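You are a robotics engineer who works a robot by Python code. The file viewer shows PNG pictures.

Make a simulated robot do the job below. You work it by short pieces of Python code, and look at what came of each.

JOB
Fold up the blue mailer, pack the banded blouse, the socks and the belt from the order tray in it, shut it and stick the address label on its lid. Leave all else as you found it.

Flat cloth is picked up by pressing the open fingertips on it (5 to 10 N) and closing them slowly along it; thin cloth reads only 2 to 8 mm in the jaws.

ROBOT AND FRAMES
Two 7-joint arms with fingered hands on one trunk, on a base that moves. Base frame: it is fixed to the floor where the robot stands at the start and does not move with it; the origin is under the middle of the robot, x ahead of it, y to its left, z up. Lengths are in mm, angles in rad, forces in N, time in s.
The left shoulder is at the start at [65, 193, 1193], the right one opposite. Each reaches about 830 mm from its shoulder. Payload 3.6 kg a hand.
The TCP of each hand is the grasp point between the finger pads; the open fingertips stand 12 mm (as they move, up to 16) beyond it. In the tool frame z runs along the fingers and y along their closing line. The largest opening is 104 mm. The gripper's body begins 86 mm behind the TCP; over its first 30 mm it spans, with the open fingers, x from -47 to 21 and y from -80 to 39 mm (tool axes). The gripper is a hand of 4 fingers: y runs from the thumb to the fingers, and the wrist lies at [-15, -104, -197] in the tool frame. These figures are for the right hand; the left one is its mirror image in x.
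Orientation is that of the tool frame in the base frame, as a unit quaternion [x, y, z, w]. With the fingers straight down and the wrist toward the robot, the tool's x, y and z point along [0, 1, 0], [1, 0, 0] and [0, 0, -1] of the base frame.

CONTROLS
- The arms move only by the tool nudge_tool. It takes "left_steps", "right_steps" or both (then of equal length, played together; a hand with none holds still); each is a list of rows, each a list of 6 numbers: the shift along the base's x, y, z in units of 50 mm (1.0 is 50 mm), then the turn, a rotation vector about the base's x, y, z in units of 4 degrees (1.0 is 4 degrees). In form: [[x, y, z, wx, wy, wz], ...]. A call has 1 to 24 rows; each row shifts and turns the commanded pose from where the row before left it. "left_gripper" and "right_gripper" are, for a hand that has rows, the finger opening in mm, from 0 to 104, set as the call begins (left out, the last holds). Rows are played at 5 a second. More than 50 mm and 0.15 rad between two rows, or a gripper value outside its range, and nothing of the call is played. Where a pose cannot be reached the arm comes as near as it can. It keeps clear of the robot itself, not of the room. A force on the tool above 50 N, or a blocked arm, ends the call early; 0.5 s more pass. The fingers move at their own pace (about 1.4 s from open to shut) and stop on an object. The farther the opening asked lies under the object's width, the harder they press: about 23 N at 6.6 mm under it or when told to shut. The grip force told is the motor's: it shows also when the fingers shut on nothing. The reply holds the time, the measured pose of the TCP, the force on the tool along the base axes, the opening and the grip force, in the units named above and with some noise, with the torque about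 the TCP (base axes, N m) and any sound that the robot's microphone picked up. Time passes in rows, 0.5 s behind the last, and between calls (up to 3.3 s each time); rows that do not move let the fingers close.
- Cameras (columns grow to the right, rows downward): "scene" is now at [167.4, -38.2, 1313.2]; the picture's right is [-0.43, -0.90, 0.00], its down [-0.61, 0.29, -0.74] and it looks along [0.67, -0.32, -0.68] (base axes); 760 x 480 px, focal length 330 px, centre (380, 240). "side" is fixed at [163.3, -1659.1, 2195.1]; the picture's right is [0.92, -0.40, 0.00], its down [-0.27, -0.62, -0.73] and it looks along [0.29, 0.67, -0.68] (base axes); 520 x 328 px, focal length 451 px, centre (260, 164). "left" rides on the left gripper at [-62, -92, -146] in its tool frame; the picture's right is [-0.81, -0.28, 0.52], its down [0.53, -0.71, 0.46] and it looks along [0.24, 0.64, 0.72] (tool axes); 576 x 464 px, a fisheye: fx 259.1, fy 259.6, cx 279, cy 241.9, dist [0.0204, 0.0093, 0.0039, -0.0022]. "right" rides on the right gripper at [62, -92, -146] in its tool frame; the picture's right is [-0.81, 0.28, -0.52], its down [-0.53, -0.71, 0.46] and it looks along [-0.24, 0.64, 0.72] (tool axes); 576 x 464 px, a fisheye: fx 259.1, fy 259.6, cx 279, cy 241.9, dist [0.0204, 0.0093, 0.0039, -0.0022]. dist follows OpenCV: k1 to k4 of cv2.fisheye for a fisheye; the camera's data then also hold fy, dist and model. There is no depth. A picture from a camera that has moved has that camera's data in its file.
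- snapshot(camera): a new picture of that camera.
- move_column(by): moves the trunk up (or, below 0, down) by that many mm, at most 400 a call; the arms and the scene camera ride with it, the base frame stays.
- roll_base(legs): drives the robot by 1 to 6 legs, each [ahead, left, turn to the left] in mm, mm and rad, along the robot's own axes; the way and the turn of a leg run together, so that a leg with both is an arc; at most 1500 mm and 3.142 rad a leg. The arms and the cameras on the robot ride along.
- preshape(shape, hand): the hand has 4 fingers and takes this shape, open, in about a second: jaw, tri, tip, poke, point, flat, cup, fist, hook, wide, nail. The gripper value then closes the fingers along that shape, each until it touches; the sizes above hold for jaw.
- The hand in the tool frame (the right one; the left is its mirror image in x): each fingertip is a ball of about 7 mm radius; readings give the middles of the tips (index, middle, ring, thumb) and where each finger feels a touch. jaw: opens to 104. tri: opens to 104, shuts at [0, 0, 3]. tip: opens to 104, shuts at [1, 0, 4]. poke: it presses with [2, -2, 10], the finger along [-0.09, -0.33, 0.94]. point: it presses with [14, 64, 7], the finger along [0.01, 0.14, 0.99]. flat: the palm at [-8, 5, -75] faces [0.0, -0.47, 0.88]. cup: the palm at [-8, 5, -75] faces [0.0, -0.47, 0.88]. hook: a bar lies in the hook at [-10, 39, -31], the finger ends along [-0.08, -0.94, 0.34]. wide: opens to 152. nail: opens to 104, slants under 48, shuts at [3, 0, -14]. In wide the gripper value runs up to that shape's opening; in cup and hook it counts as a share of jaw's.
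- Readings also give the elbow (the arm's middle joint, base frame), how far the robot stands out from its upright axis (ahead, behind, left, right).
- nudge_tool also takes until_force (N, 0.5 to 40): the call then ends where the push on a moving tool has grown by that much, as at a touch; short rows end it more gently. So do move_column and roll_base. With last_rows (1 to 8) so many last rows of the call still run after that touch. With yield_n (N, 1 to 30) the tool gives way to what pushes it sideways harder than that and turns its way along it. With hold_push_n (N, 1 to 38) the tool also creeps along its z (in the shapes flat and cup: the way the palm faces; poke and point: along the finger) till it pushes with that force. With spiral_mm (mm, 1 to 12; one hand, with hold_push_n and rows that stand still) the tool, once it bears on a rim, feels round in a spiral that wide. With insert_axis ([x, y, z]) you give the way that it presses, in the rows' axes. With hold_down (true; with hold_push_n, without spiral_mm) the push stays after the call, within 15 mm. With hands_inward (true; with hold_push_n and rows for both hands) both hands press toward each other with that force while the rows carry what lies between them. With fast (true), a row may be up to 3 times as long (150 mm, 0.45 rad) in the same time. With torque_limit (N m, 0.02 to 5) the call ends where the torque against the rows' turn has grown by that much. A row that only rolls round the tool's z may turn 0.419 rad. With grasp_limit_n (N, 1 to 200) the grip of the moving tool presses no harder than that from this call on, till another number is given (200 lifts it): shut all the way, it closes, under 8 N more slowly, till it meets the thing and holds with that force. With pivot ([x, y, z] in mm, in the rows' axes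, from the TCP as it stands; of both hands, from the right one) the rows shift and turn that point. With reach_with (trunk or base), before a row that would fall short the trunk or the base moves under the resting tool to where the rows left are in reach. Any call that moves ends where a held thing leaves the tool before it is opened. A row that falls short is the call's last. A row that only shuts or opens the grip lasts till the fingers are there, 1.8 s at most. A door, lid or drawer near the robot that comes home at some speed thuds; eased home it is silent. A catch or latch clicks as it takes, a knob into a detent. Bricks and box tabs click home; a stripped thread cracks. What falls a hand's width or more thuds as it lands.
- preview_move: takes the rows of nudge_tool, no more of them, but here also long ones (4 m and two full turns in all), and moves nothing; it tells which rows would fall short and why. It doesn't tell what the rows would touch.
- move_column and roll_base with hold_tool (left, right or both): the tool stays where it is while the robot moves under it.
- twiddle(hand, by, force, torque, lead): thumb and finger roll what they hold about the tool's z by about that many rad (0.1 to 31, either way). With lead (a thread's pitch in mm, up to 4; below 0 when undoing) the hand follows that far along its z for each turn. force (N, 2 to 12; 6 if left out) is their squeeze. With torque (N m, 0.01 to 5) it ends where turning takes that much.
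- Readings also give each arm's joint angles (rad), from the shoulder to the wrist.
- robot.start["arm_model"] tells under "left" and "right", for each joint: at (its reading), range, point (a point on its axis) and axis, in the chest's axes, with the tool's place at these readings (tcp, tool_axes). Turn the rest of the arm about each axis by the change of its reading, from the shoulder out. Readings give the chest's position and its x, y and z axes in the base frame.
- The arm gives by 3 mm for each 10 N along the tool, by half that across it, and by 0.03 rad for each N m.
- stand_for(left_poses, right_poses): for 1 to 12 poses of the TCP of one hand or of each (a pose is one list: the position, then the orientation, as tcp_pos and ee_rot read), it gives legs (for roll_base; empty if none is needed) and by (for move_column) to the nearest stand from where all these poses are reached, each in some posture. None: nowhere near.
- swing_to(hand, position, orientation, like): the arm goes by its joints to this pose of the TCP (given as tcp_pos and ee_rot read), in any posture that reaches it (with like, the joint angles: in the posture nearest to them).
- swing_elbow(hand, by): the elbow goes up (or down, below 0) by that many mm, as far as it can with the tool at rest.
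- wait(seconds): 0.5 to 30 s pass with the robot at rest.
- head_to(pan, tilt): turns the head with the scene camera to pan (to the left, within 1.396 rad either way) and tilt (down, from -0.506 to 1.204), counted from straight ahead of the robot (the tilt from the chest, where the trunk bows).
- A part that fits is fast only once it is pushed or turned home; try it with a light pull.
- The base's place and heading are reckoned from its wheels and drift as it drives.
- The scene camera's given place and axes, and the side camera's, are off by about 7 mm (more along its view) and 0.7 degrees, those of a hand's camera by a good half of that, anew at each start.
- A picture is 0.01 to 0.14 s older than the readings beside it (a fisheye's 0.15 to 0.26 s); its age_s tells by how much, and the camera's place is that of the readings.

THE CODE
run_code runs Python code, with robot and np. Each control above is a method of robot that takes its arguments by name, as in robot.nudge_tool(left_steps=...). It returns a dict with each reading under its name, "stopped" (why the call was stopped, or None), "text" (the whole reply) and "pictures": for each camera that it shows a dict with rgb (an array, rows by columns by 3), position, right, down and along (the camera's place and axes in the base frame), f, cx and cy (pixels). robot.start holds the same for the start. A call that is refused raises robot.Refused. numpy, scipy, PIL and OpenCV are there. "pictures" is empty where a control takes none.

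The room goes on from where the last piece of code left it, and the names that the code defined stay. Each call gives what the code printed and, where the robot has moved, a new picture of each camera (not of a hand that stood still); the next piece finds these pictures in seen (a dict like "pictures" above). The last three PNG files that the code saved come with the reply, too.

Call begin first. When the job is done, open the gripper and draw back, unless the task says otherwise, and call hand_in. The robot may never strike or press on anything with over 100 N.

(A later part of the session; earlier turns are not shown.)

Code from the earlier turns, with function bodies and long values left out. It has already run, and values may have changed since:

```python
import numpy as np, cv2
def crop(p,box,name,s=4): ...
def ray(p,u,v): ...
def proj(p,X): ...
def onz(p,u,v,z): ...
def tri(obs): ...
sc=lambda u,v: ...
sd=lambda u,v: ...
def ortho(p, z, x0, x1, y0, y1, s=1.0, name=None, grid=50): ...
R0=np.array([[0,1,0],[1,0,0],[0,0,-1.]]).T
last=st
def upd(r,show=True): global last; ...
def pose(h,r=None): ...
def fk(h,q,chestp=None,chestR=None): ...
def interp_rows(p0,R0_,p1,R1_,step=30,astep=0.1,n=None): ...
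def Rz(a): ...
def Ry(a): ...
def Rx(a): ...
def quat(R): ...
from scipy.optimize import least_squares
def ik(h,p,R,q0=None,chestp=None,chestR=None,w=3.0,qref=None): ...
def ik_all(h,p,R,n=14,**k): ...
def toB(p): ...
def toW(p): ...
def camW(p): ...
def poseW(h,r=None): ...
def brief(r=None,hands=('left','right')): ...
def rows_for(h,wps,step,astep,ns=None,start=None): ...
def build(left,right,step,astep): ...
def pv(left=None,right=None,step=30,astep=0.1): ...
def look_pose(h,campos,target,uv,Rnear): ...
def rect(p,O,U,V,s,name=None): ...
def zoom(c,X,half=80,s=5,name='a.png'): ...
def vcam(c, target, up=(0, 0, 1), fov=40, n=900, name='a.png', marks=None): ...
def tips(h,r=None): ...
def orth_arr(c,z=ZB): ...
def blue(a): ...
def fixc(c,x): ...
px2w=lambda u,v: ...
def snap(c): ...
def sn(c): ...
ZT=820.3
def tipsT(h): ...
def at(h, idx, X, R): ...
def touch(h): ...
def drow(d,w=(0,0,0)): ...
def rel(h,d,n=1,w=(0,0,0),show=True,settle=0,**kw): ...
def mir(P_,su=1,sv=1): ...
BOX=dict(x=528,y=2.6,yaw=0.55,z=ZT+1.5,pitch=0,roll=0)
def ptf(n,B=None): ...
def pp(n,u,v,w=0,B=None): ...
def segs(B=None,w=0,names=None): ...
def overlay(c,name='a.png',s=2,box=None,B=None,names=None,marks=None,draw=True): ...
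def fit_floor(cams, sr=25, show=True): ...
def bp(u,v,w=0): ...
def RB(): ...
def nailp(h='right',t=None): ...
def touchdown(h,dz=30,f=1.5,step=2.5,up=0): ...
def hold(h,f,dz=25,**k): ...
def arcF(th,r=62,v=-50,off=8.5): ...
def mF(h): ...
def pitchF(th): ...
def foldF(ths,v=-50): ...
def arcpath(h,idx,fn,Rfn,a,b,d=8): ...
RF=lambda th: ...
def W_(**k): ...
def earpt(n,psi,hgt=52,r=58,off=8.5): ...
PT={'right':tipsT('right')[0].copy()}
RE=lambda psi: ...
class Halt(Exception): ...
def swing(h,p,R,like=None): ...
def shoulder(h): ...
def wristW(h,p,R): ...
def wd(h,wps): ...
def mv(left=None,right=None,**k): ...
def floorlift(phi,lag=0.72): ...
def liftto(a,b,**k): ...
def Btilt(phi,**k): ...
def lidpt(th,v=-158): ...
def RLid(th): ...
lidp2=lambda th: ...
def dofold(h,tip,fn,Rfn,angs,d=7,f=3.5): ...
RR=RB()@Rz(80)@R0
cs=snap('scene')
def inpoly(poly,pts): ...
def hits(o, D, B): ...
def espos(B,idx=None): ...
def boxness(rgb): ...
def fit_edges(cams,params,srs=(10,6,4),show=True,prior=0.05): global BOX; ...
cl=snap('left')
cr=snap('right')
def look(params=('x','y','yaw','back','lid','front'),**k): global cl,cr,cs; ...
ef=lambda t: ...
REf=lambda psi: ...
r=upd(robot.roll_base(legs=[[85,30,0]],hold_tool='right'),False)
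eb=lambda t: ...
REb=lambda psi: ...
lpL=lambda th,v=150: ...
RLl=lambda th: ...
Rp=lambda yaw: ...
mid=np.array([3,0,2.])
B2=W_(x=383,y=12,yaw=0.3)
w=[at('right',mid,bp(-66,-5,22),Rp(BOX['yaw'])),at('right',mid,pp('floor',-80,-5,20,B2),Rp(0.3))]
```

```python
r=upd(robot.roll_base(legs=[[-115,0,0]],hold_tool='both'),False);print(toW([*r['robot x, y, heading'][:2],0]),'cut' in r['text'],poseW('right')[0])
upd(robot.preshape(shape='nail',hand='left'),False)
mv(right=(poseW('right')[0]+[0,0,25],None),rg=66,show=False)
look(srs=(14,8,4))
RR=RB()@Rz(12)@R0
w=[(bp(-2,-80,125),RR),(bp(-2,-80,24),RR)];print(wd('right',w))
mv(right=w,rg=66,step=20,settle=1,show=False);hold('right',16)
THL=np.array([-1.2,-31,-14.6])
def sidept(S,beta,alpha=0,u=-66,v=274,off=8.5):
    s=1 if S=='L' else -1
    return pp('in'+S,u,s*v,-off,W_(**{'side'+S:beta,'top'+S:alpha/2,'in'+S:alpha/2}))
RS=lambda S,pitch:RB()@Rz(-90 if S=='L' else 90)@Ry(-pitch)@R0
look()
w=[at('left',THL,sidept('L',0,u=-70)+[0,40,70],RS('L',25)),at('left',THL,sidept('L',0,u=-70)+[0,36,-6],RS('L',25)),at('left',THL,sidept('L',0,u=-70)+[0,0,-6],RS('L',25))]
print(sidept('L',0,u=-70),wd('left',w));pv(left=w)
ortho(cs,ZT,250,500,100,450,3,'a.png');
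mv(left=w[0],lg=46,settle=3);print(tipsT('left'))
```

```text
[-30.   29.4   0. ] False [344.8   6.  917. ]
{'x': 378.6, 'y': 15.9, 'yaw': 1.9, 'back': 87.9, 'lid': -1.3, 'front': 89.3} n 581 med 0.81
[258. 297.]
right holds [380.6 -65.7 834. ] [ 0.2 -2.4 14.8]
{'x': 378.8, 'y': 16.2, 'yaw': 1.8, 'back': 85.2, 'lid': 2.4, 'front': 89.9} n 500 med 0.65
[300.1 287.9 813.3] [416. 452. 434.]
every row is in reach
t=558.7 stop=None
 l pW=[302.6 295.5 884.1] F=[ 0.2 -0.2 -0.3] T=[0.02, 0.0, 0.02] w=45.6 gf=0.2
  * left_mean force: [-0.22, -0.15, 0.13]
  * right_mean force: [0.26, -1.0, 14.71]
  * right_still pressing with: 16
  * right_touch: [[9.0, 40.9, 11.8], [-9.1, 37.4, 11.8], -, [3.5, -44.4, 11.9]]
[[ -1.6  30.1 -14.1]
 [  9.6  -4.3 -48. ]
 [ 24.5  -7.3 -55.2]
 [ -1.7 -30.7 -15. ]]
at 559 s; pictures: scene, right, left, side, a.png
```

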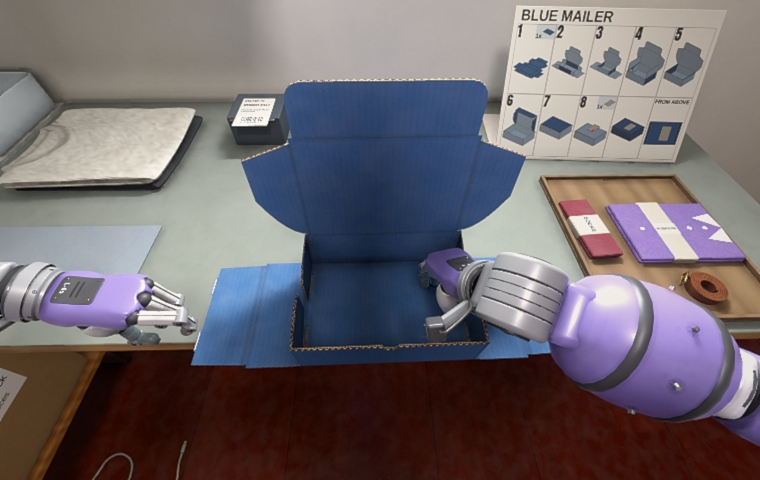

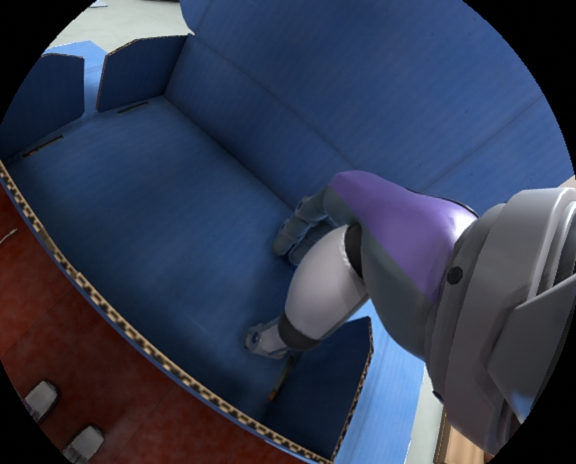

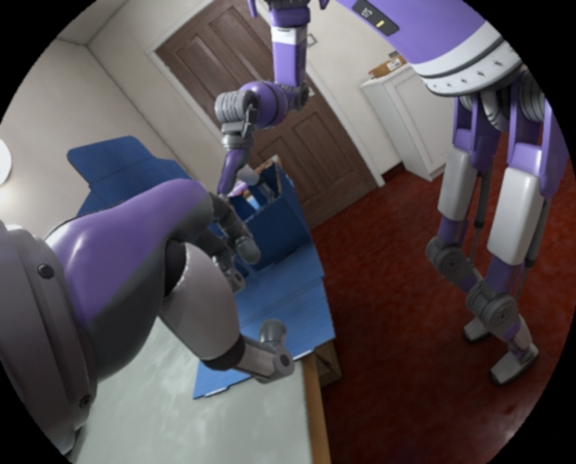

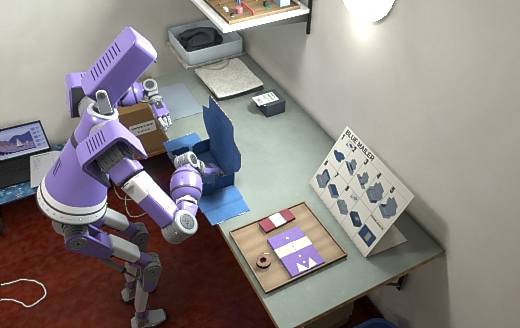

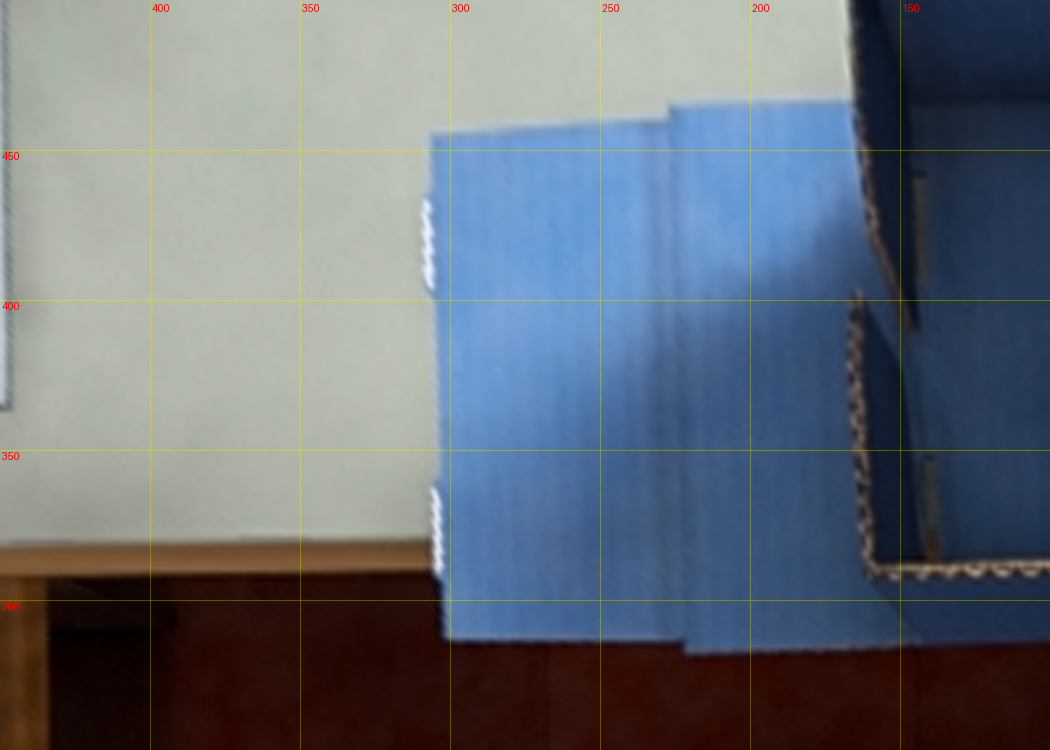

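```python
mv(left=w[1:],step=10,until_force=2.5)
if last['stopped']: raise Halt()
uS=lambda b:float(np.interp(b,[12,50],[-70,-15]))
sp=lambda b:sidept('L',b,u=uS(b),v=float(np.interp(b,[10,50],[274,270])))
Rs=lambda b:RS('L',np.interp(b,[0,20,90],[25,30,15]))
dofold('left',THL,sp,Rs,[0,10,25,55,85],d=4,f=4)
BOX.update(sideL=80,topL=4,inL=4);look(['x','y','yaw','back','lid','sideL','topL']);overlay(cs,'b.png',3,(130,100,560,420));overlay(cr,'a.png',2)
```

```text
t=563.9 stop=None
 l pW=[302.9 252.8 807.4] F=[-0.1 -0.1 -0.3] T=[-0.05, 0.0, 0.05] w=45.8 gf=0.1
  * left_touch: [-, -, -, [5.3, -41.1, -32.4]]
  * right_still pressing with: 16
  * right_touch: [[9.2, 42.1, 10.8], [-8.9, 37.7, 11.1], -, [2.5, -43.8, 11.0]]
10 [-0.2 -0.5 -0.8] [None, None, None, [-0.3, -25.5, -20.5]] None
25 [-0.6  0.4 -1.1] [None, None, None, [-0.9, -25.1, -18.0]] None
55 [-0.6  1.1 -0.4] [None, None, None, [-1.2, -24.8, -15.4]] None
85 [-0.1  1.   0.4] [None, None, None, [1.9, -24.9, -8.5]] None
{'x': 378.9, 'y': 17.6, 'yaw': 1.6, 'back': 82.9, 'lid': 6.0, 'sideL': 80.2, 'topL': 10.2} n 389 med 0.66
at 577 s; pictures: scene, left, side, b.png, a.png
```

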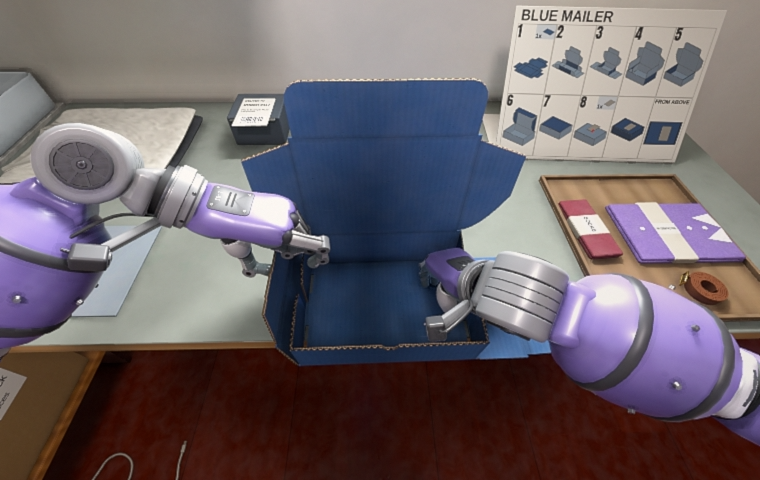

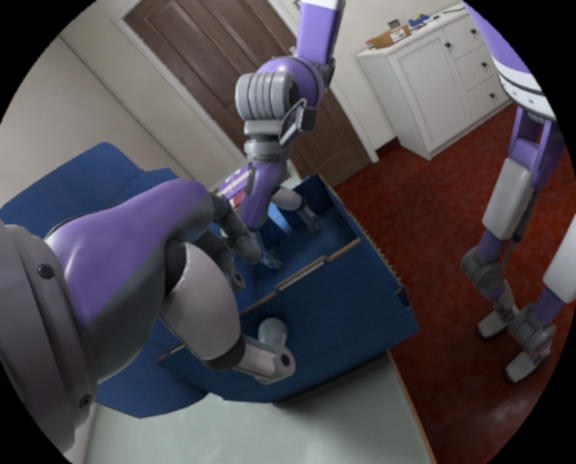

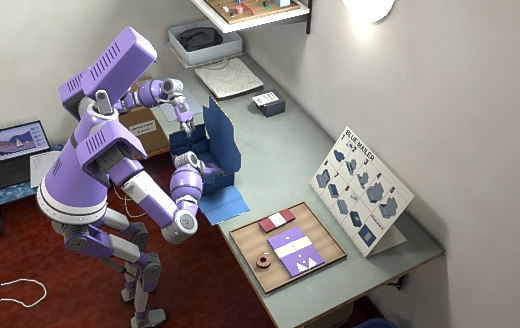

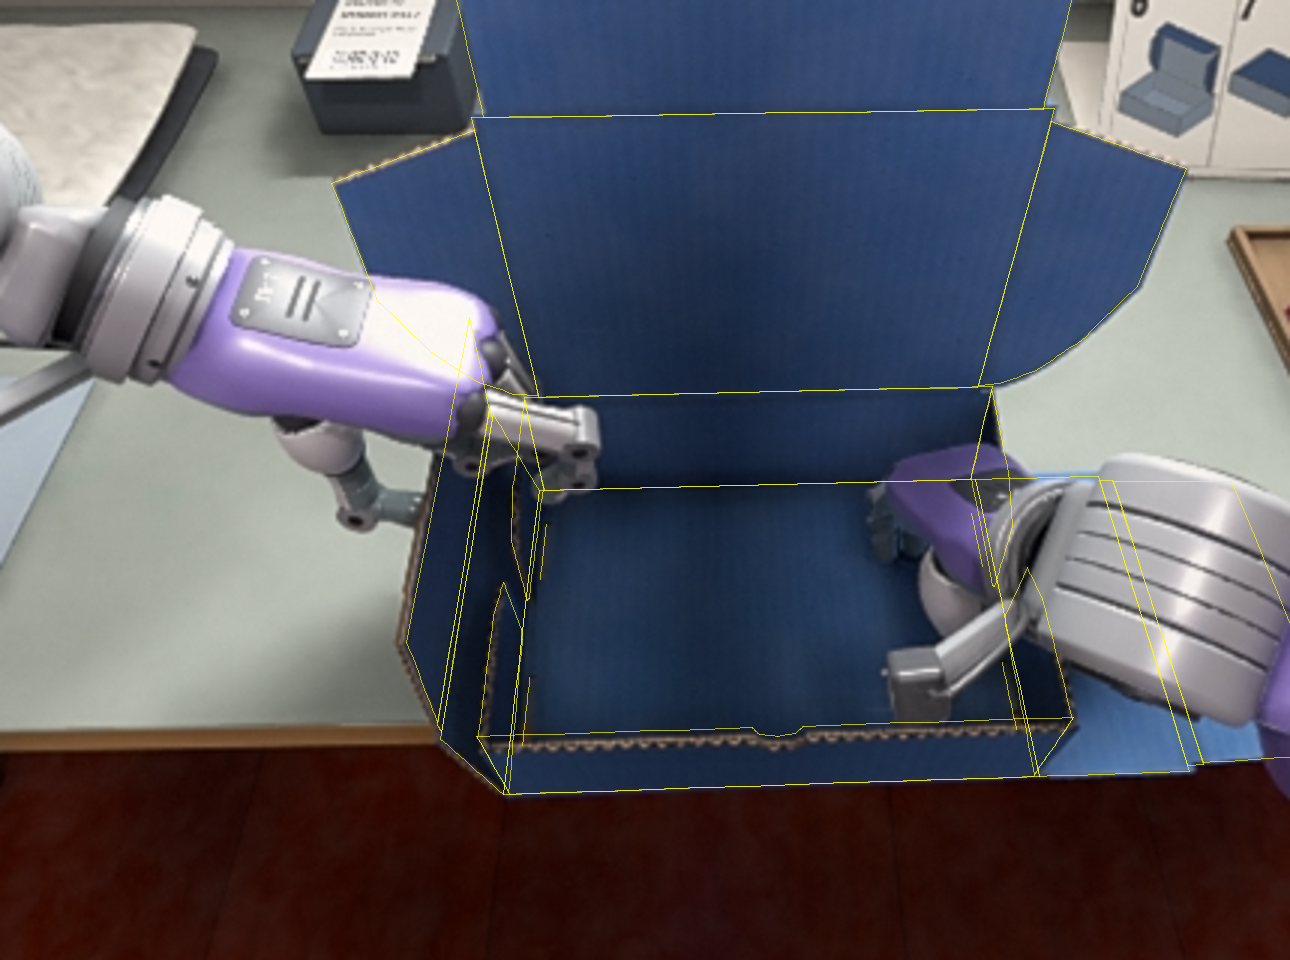

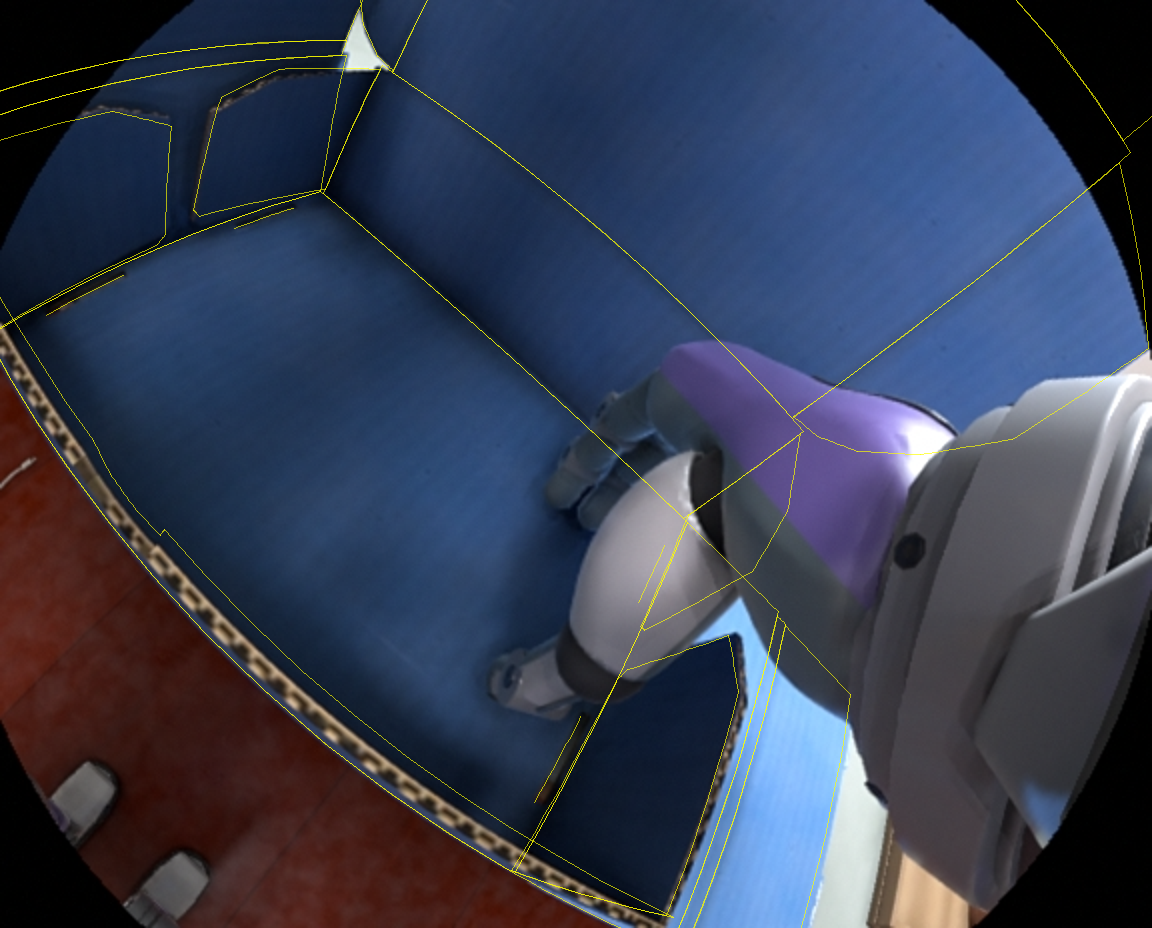

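```python
BOX.update(back=87,lid=1,front=87.5)
sr_=lambda a:sidept('L',min(90,90+a),max(a,0),u=-15,v=270)
Rr_=lambda a:RS('L',np.interp(a,[0,60,100],[15,5,0]))
dofold('left',THL,sr_,Rr_,[-5,10,30,55],d=6,f=5);print(mF('right'),poseW('right')[0])
BOX.update(sideL=90,topL=28,inL=27);look(['x','y','yaw']);overlay(cs,'b.png',5,(250,200,400,380));overlay(cl,'a.png',2)
```

```text
10 [ 0.1  0.9 -0.1] [None, None, None, [1.7, -24.6, -7.4]] None
30 [-0.6  1.8  0.8] [None, None, None, [2.6, -26.0, -5.5]] None
55 [-0.3  1.3  1.4] [None, None, None, [3.1, -25.4, -6.7]] None
[ 0.5 -0.4 16. ] [379.1 -62.8 834.2]
{'x': 379.1, 'y': 16.0, 'yaw': 1.7} n 384 med 0.51
at 582 s; pictures: scene, left, side, b.png, a.png
```

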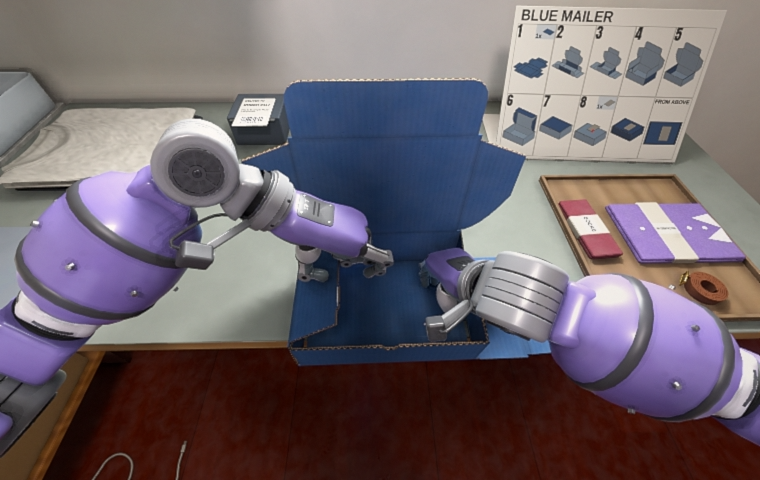

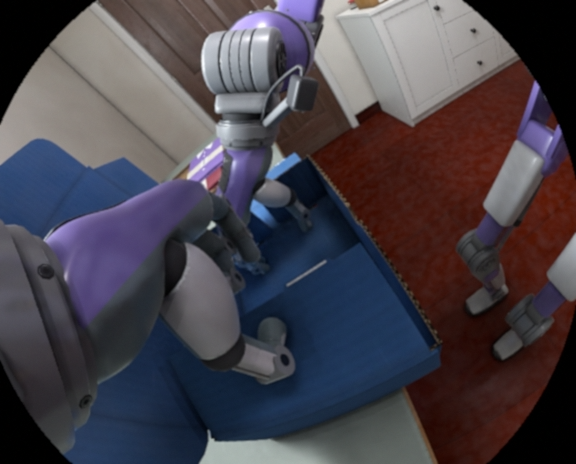

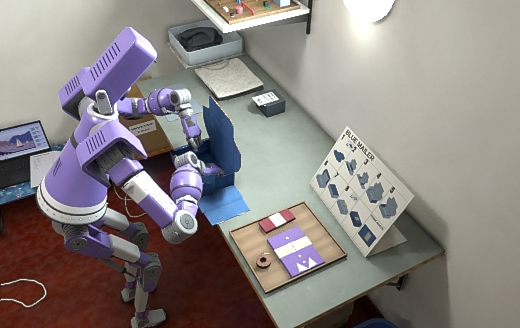

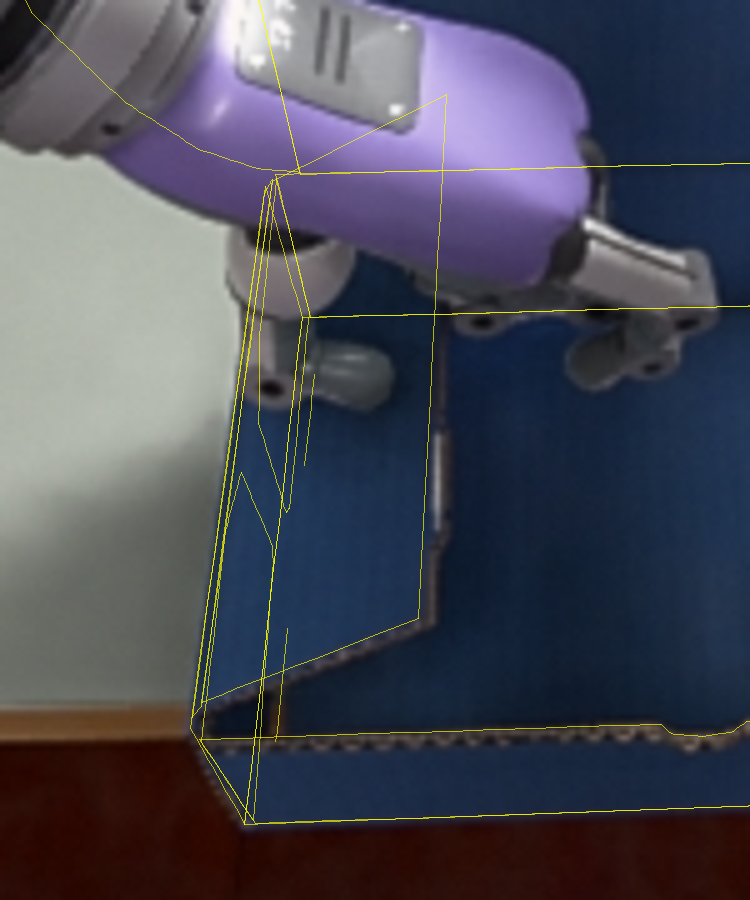

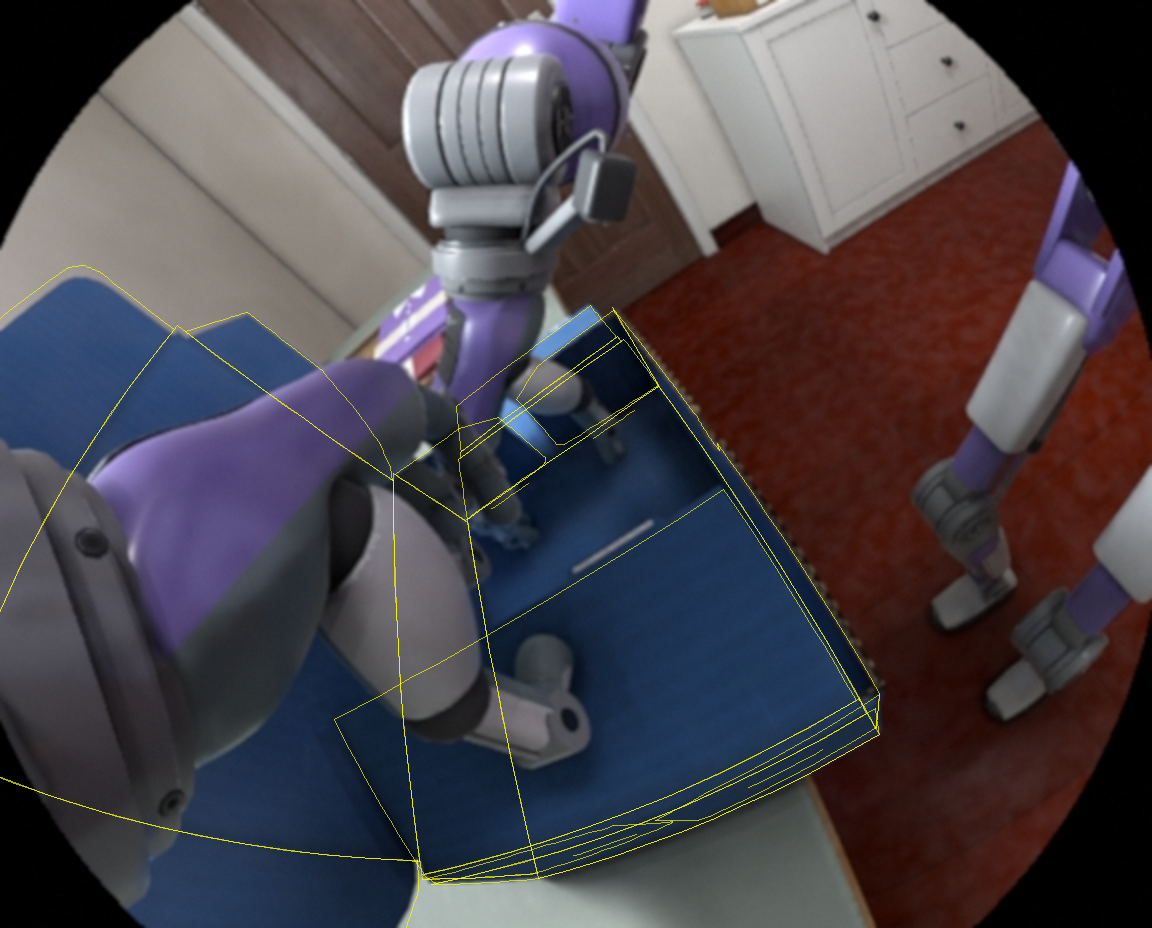

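```python
sr_=lambda a:sidept('L',min(90,90+a),max(a,0),u=-15,v=float(np.interp(a,[55,80,110],[270,262,266])))
dofold('left',THL,sr_,Rr_,[55,80,95,108],d=5,f=4);print(mF('right'),poseW('right')[0])
BOX.update(sideL=88,topL=54,inL=54);look(['x','y','yaw']);overlay(cs,'b.png',5,(250,200,400,380));overlay(cl,'a.png',2);overlay(cr,'c.png',2)
```

```text
80 [ 0.5 -0.5  2.3] [None, None, None, [1.9, -24.9, -5.8]] None
95 [0.6 0.7 2. ] [None, None, None, [2.5, -25.6, -6.9]] None
108 [ 0.  -0.4  1.7] [None, None, None, [3.2, -33.8, -7.3]] None
[ 0.3 -0.8 15.7] [379.1 -62.8 834.2]
{'x': 379.1, 'y': 13.6, 'yaw': 2.0} n 385 med 0.91
at 587 s; pictures: scene, left, side, b.png, a.png, c.png
```

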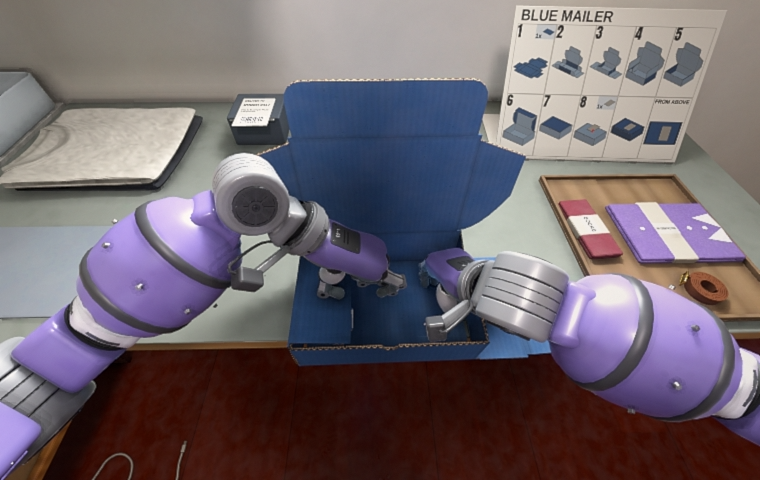

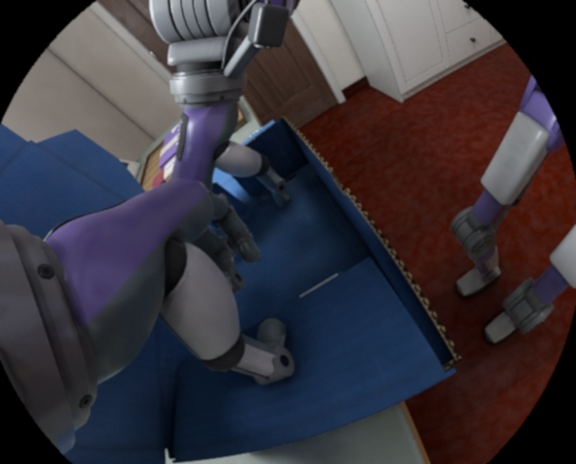

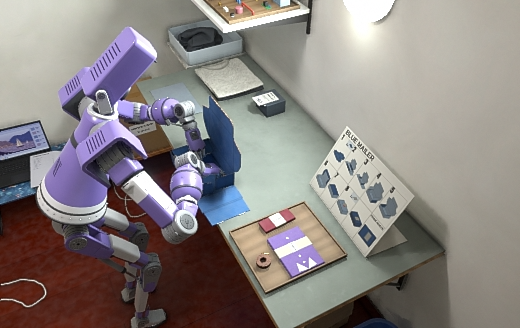

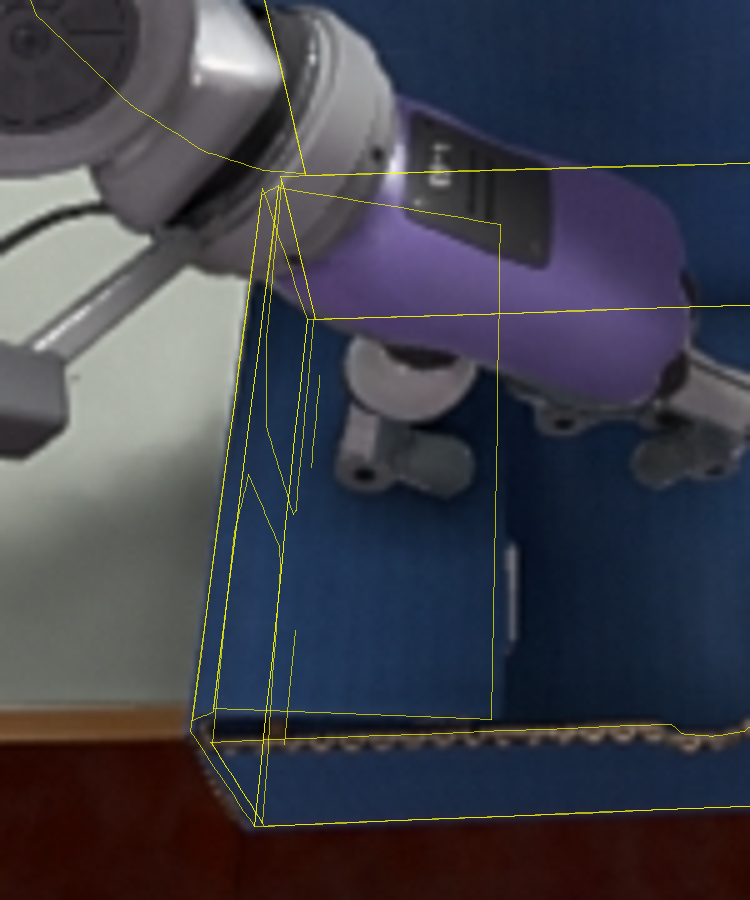

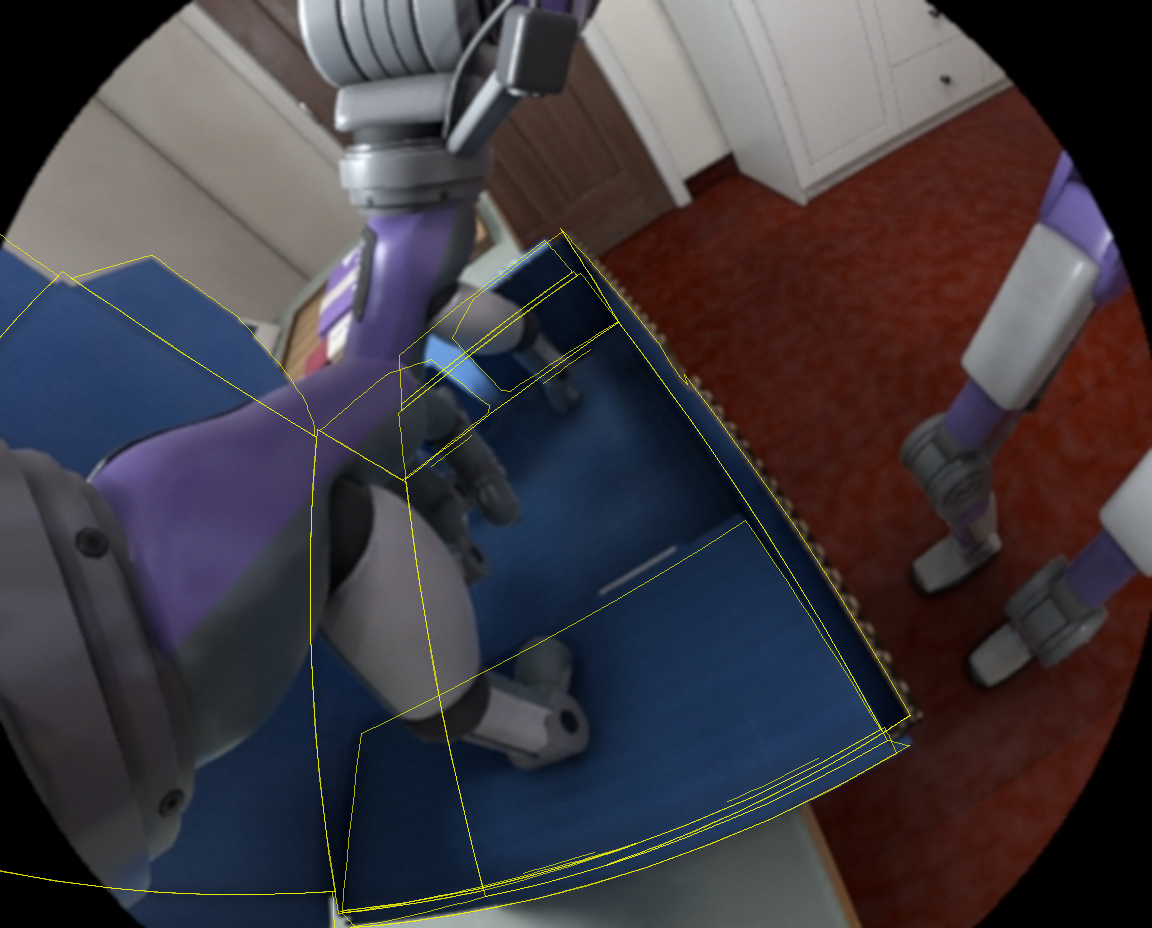

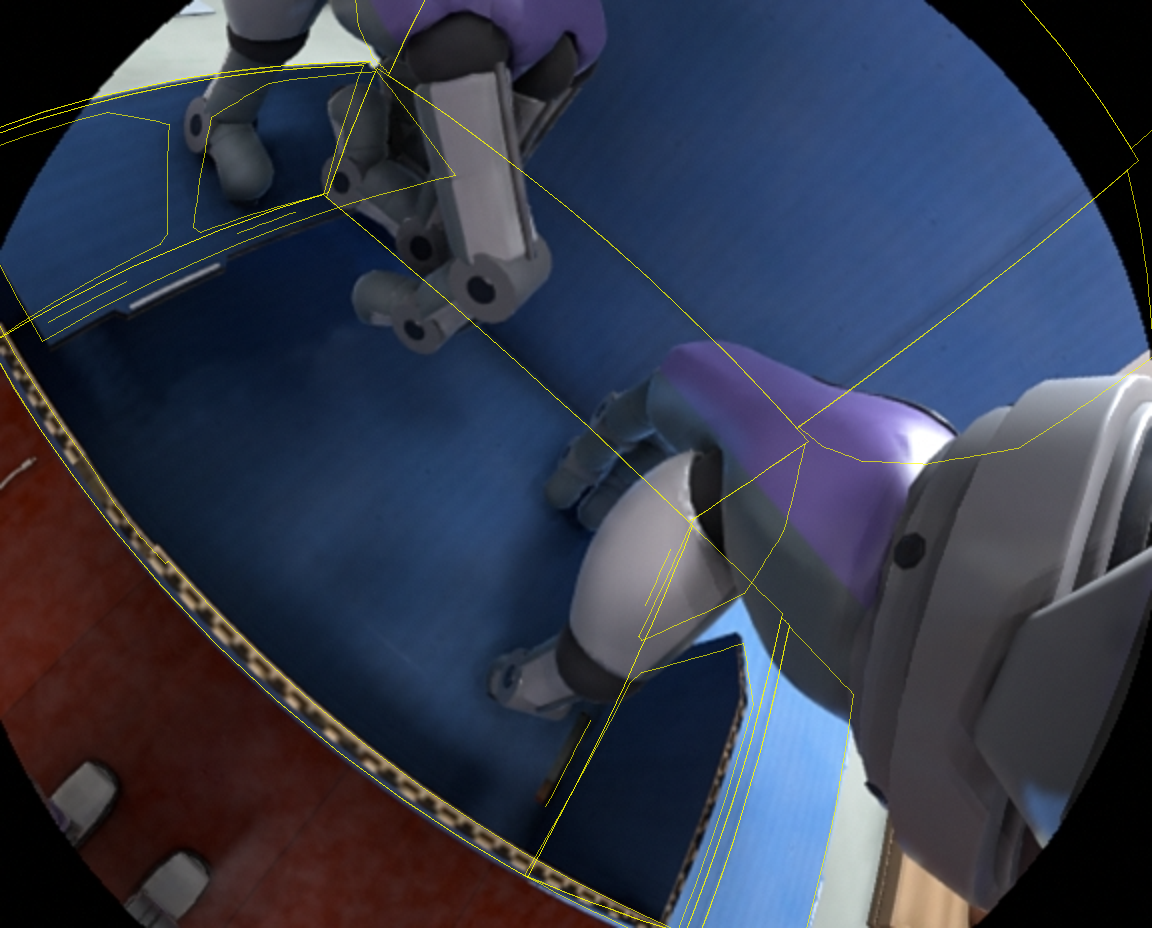

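```python
mv(left=arcpath('left',THL,sr_,Rr_,108,40,6),step=10,show=False)
mv(left=[at('left',THL,bp(-15,135,165),RS('L',10)),at('left',THL,bp(-15,190,185),RS('L',15))],step=10,settle=2)
BOX.update(sideL=60,topL=30,inL=30,y=16)
cs,cl,cr=snap('scene'),snap('left'),snap('right')
overlay(cs,'b.png',5,(220,200,400,380));overlay(cl,'a.png',2)
```

```text
t=592.6 stop=None
 l pW=[361.4 168.2 999.5] F=[-0.5 -0.3 -0.7] T=[-0.02, -0.01, -0.01] w=46.2 gf=0.1
  * left_mean force: [-0.5, -0.03, 0.06]
  * right_mean force: [0.56, -0.53, 15.68]
  * right_still pressing with: 16
  * right_touch: [[8.9, 41.1, 11.3], [-9.0, 38.2, 10.3], -, [2.4, -44.2, 10.8]]
at 593 s; pictures: scene, left, side, b.png, a.png
```

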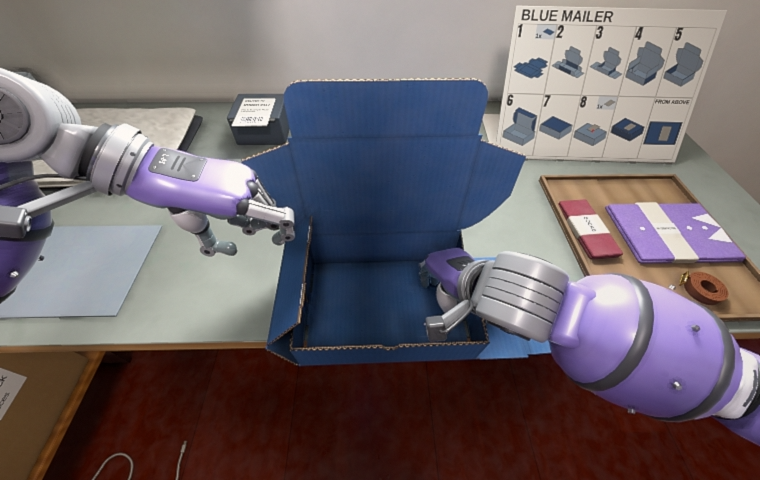

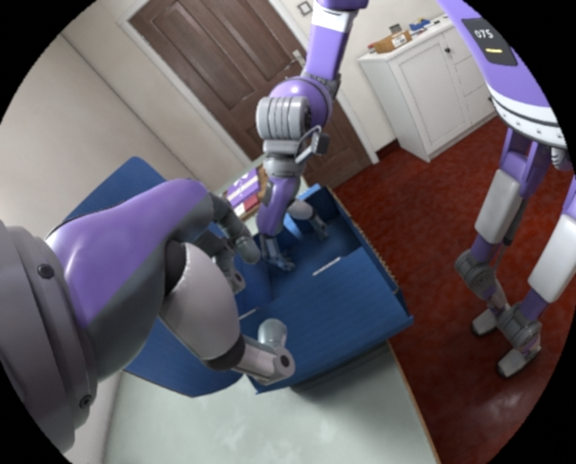

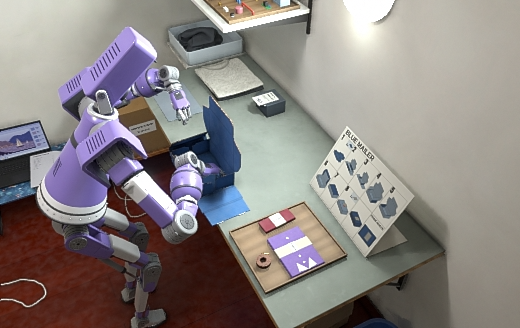

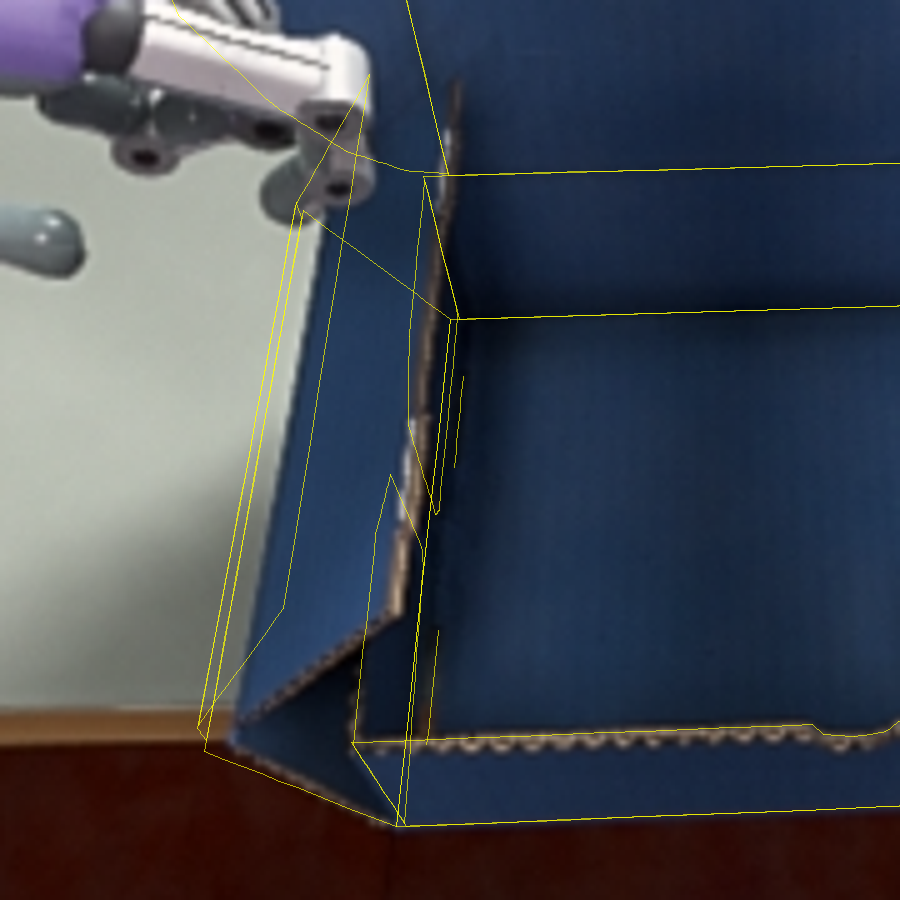

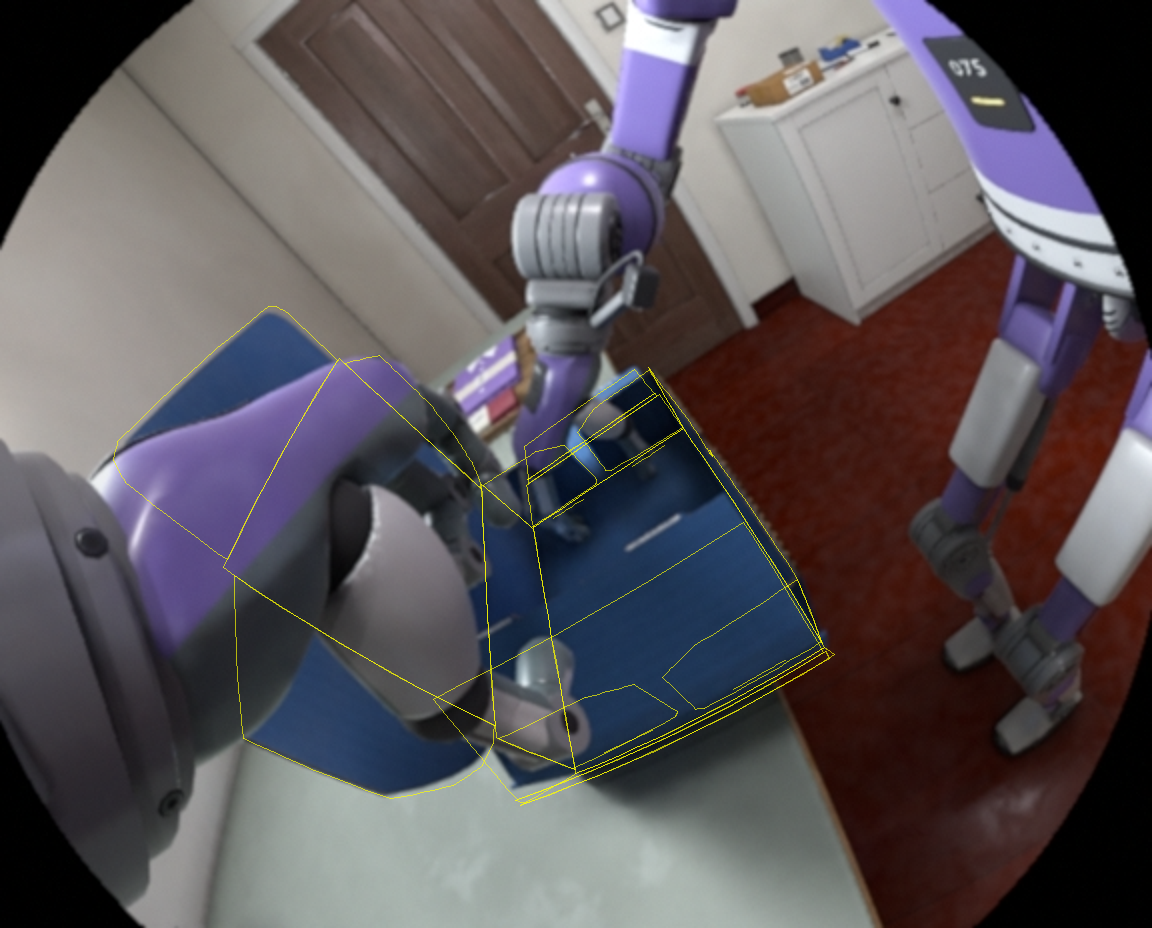

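```python
def fit_pts(obs,params,tie=None):
    def mk(x):
        B=W_(**dict(zip(params,x)))
        if tie: B[tie[1]]=B[tie[0]]
        return B
    f=lambda x:np.concatenate([proj(c,pp(n,u,v,0,mk(x)))[0]-(px,py) for c,n,u,v,px,py in obs])
    s=least_squares(f,[BOX[k] for k in params]);BOX.update(mk(s.x));print({k:round(float(BOX[k]),1) for k in params},np.round(s.fun,1))
fit_pts([(cs,'sideL',-89,206,266.4,348),(cs,'inL',-83,286,300,322.4),(cl,'inL',-83,286,361,246)],['sideL','topL'],tie=('topL','inL'))
mv(left=at('left',THL,bp(-10,260,150),RS('L',35)),show=False)
upd(robot.preshape(shape='jaw',hand='left'),False)
def jawpose(S,s,h,pitch,w,u=-10):
    sg=1 if S=='L' else -1;hand='left' if S=='L' else 'right'
    return at(hand,[0,-(w/2+7.3),3],bp(u,sg*(131+s),h),RS(S,pitch))
w=[jawpose('L',75,75,47,104),jawpose('L',40,46,47,104)];print(wd('left',w));pv(left=w)
mv(left=w,lg=104,step=15,until_force=2)
mv(left=jawpose('L',10,46,45,104),step=5,until_force=4,settle=3);print(tips('left'))
cs,cl,cr=snap('scene'),snap('left'),snap('right');BOX.update(sideL=90)
overlay(cs,'b.png',5,(220,200,400,380));overlay(cl,'a.png',2)
```

```text
{'sideL': 68.6, 'topL': 32.5} [ 1.4  0.7 -0.1  0.6  0.7  0.2]
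[430. 433.]
every row is in reach
t=599.9 stop=None
 l pW=[364.  150.  912.8] F=[ 0.5 -1.2  0.2] T=[-0.05, -0.04, 0.0] w=97.1 gf=0.0
  * left_touch: [[-7.3, 48.0, -7.9], -, -, -]
  * right_still pressing with: 16
  * right_touch: [[9.0, 42.0, 11.0], [-9.0, 37.7, 10.3], -, [3.1, -44.1, 10.0]]
t=602.2 stop=None
 l pW=[365.6 117.  910. ] F=[-0.3  1.8 -1.6] T=[0.02, 0.01, 0.02] w=94.5 gf=0.1
  * left_mean force: [0.01, 1.5, -0.3]
  * left_touch: [-, -, -, [-0.7, -51.9, 6.3]]
  * right_mean force: [0.09, -0.67, 15.37]
  * right_still pressing with: 16
  * right_touch: [[9.4, 42.6, 10.5], [-9.0, 38.3, 10.7], -, [3.1, -44.3, 11.2]]
[[361.4  72.7 950.4]
 [378.2  73.2 949.5]
 [394.4  76.6 951.4]
 [364.3 156.7 869.4]]
at 603 s; pictures: scene, left, side, b.png, a.png
```

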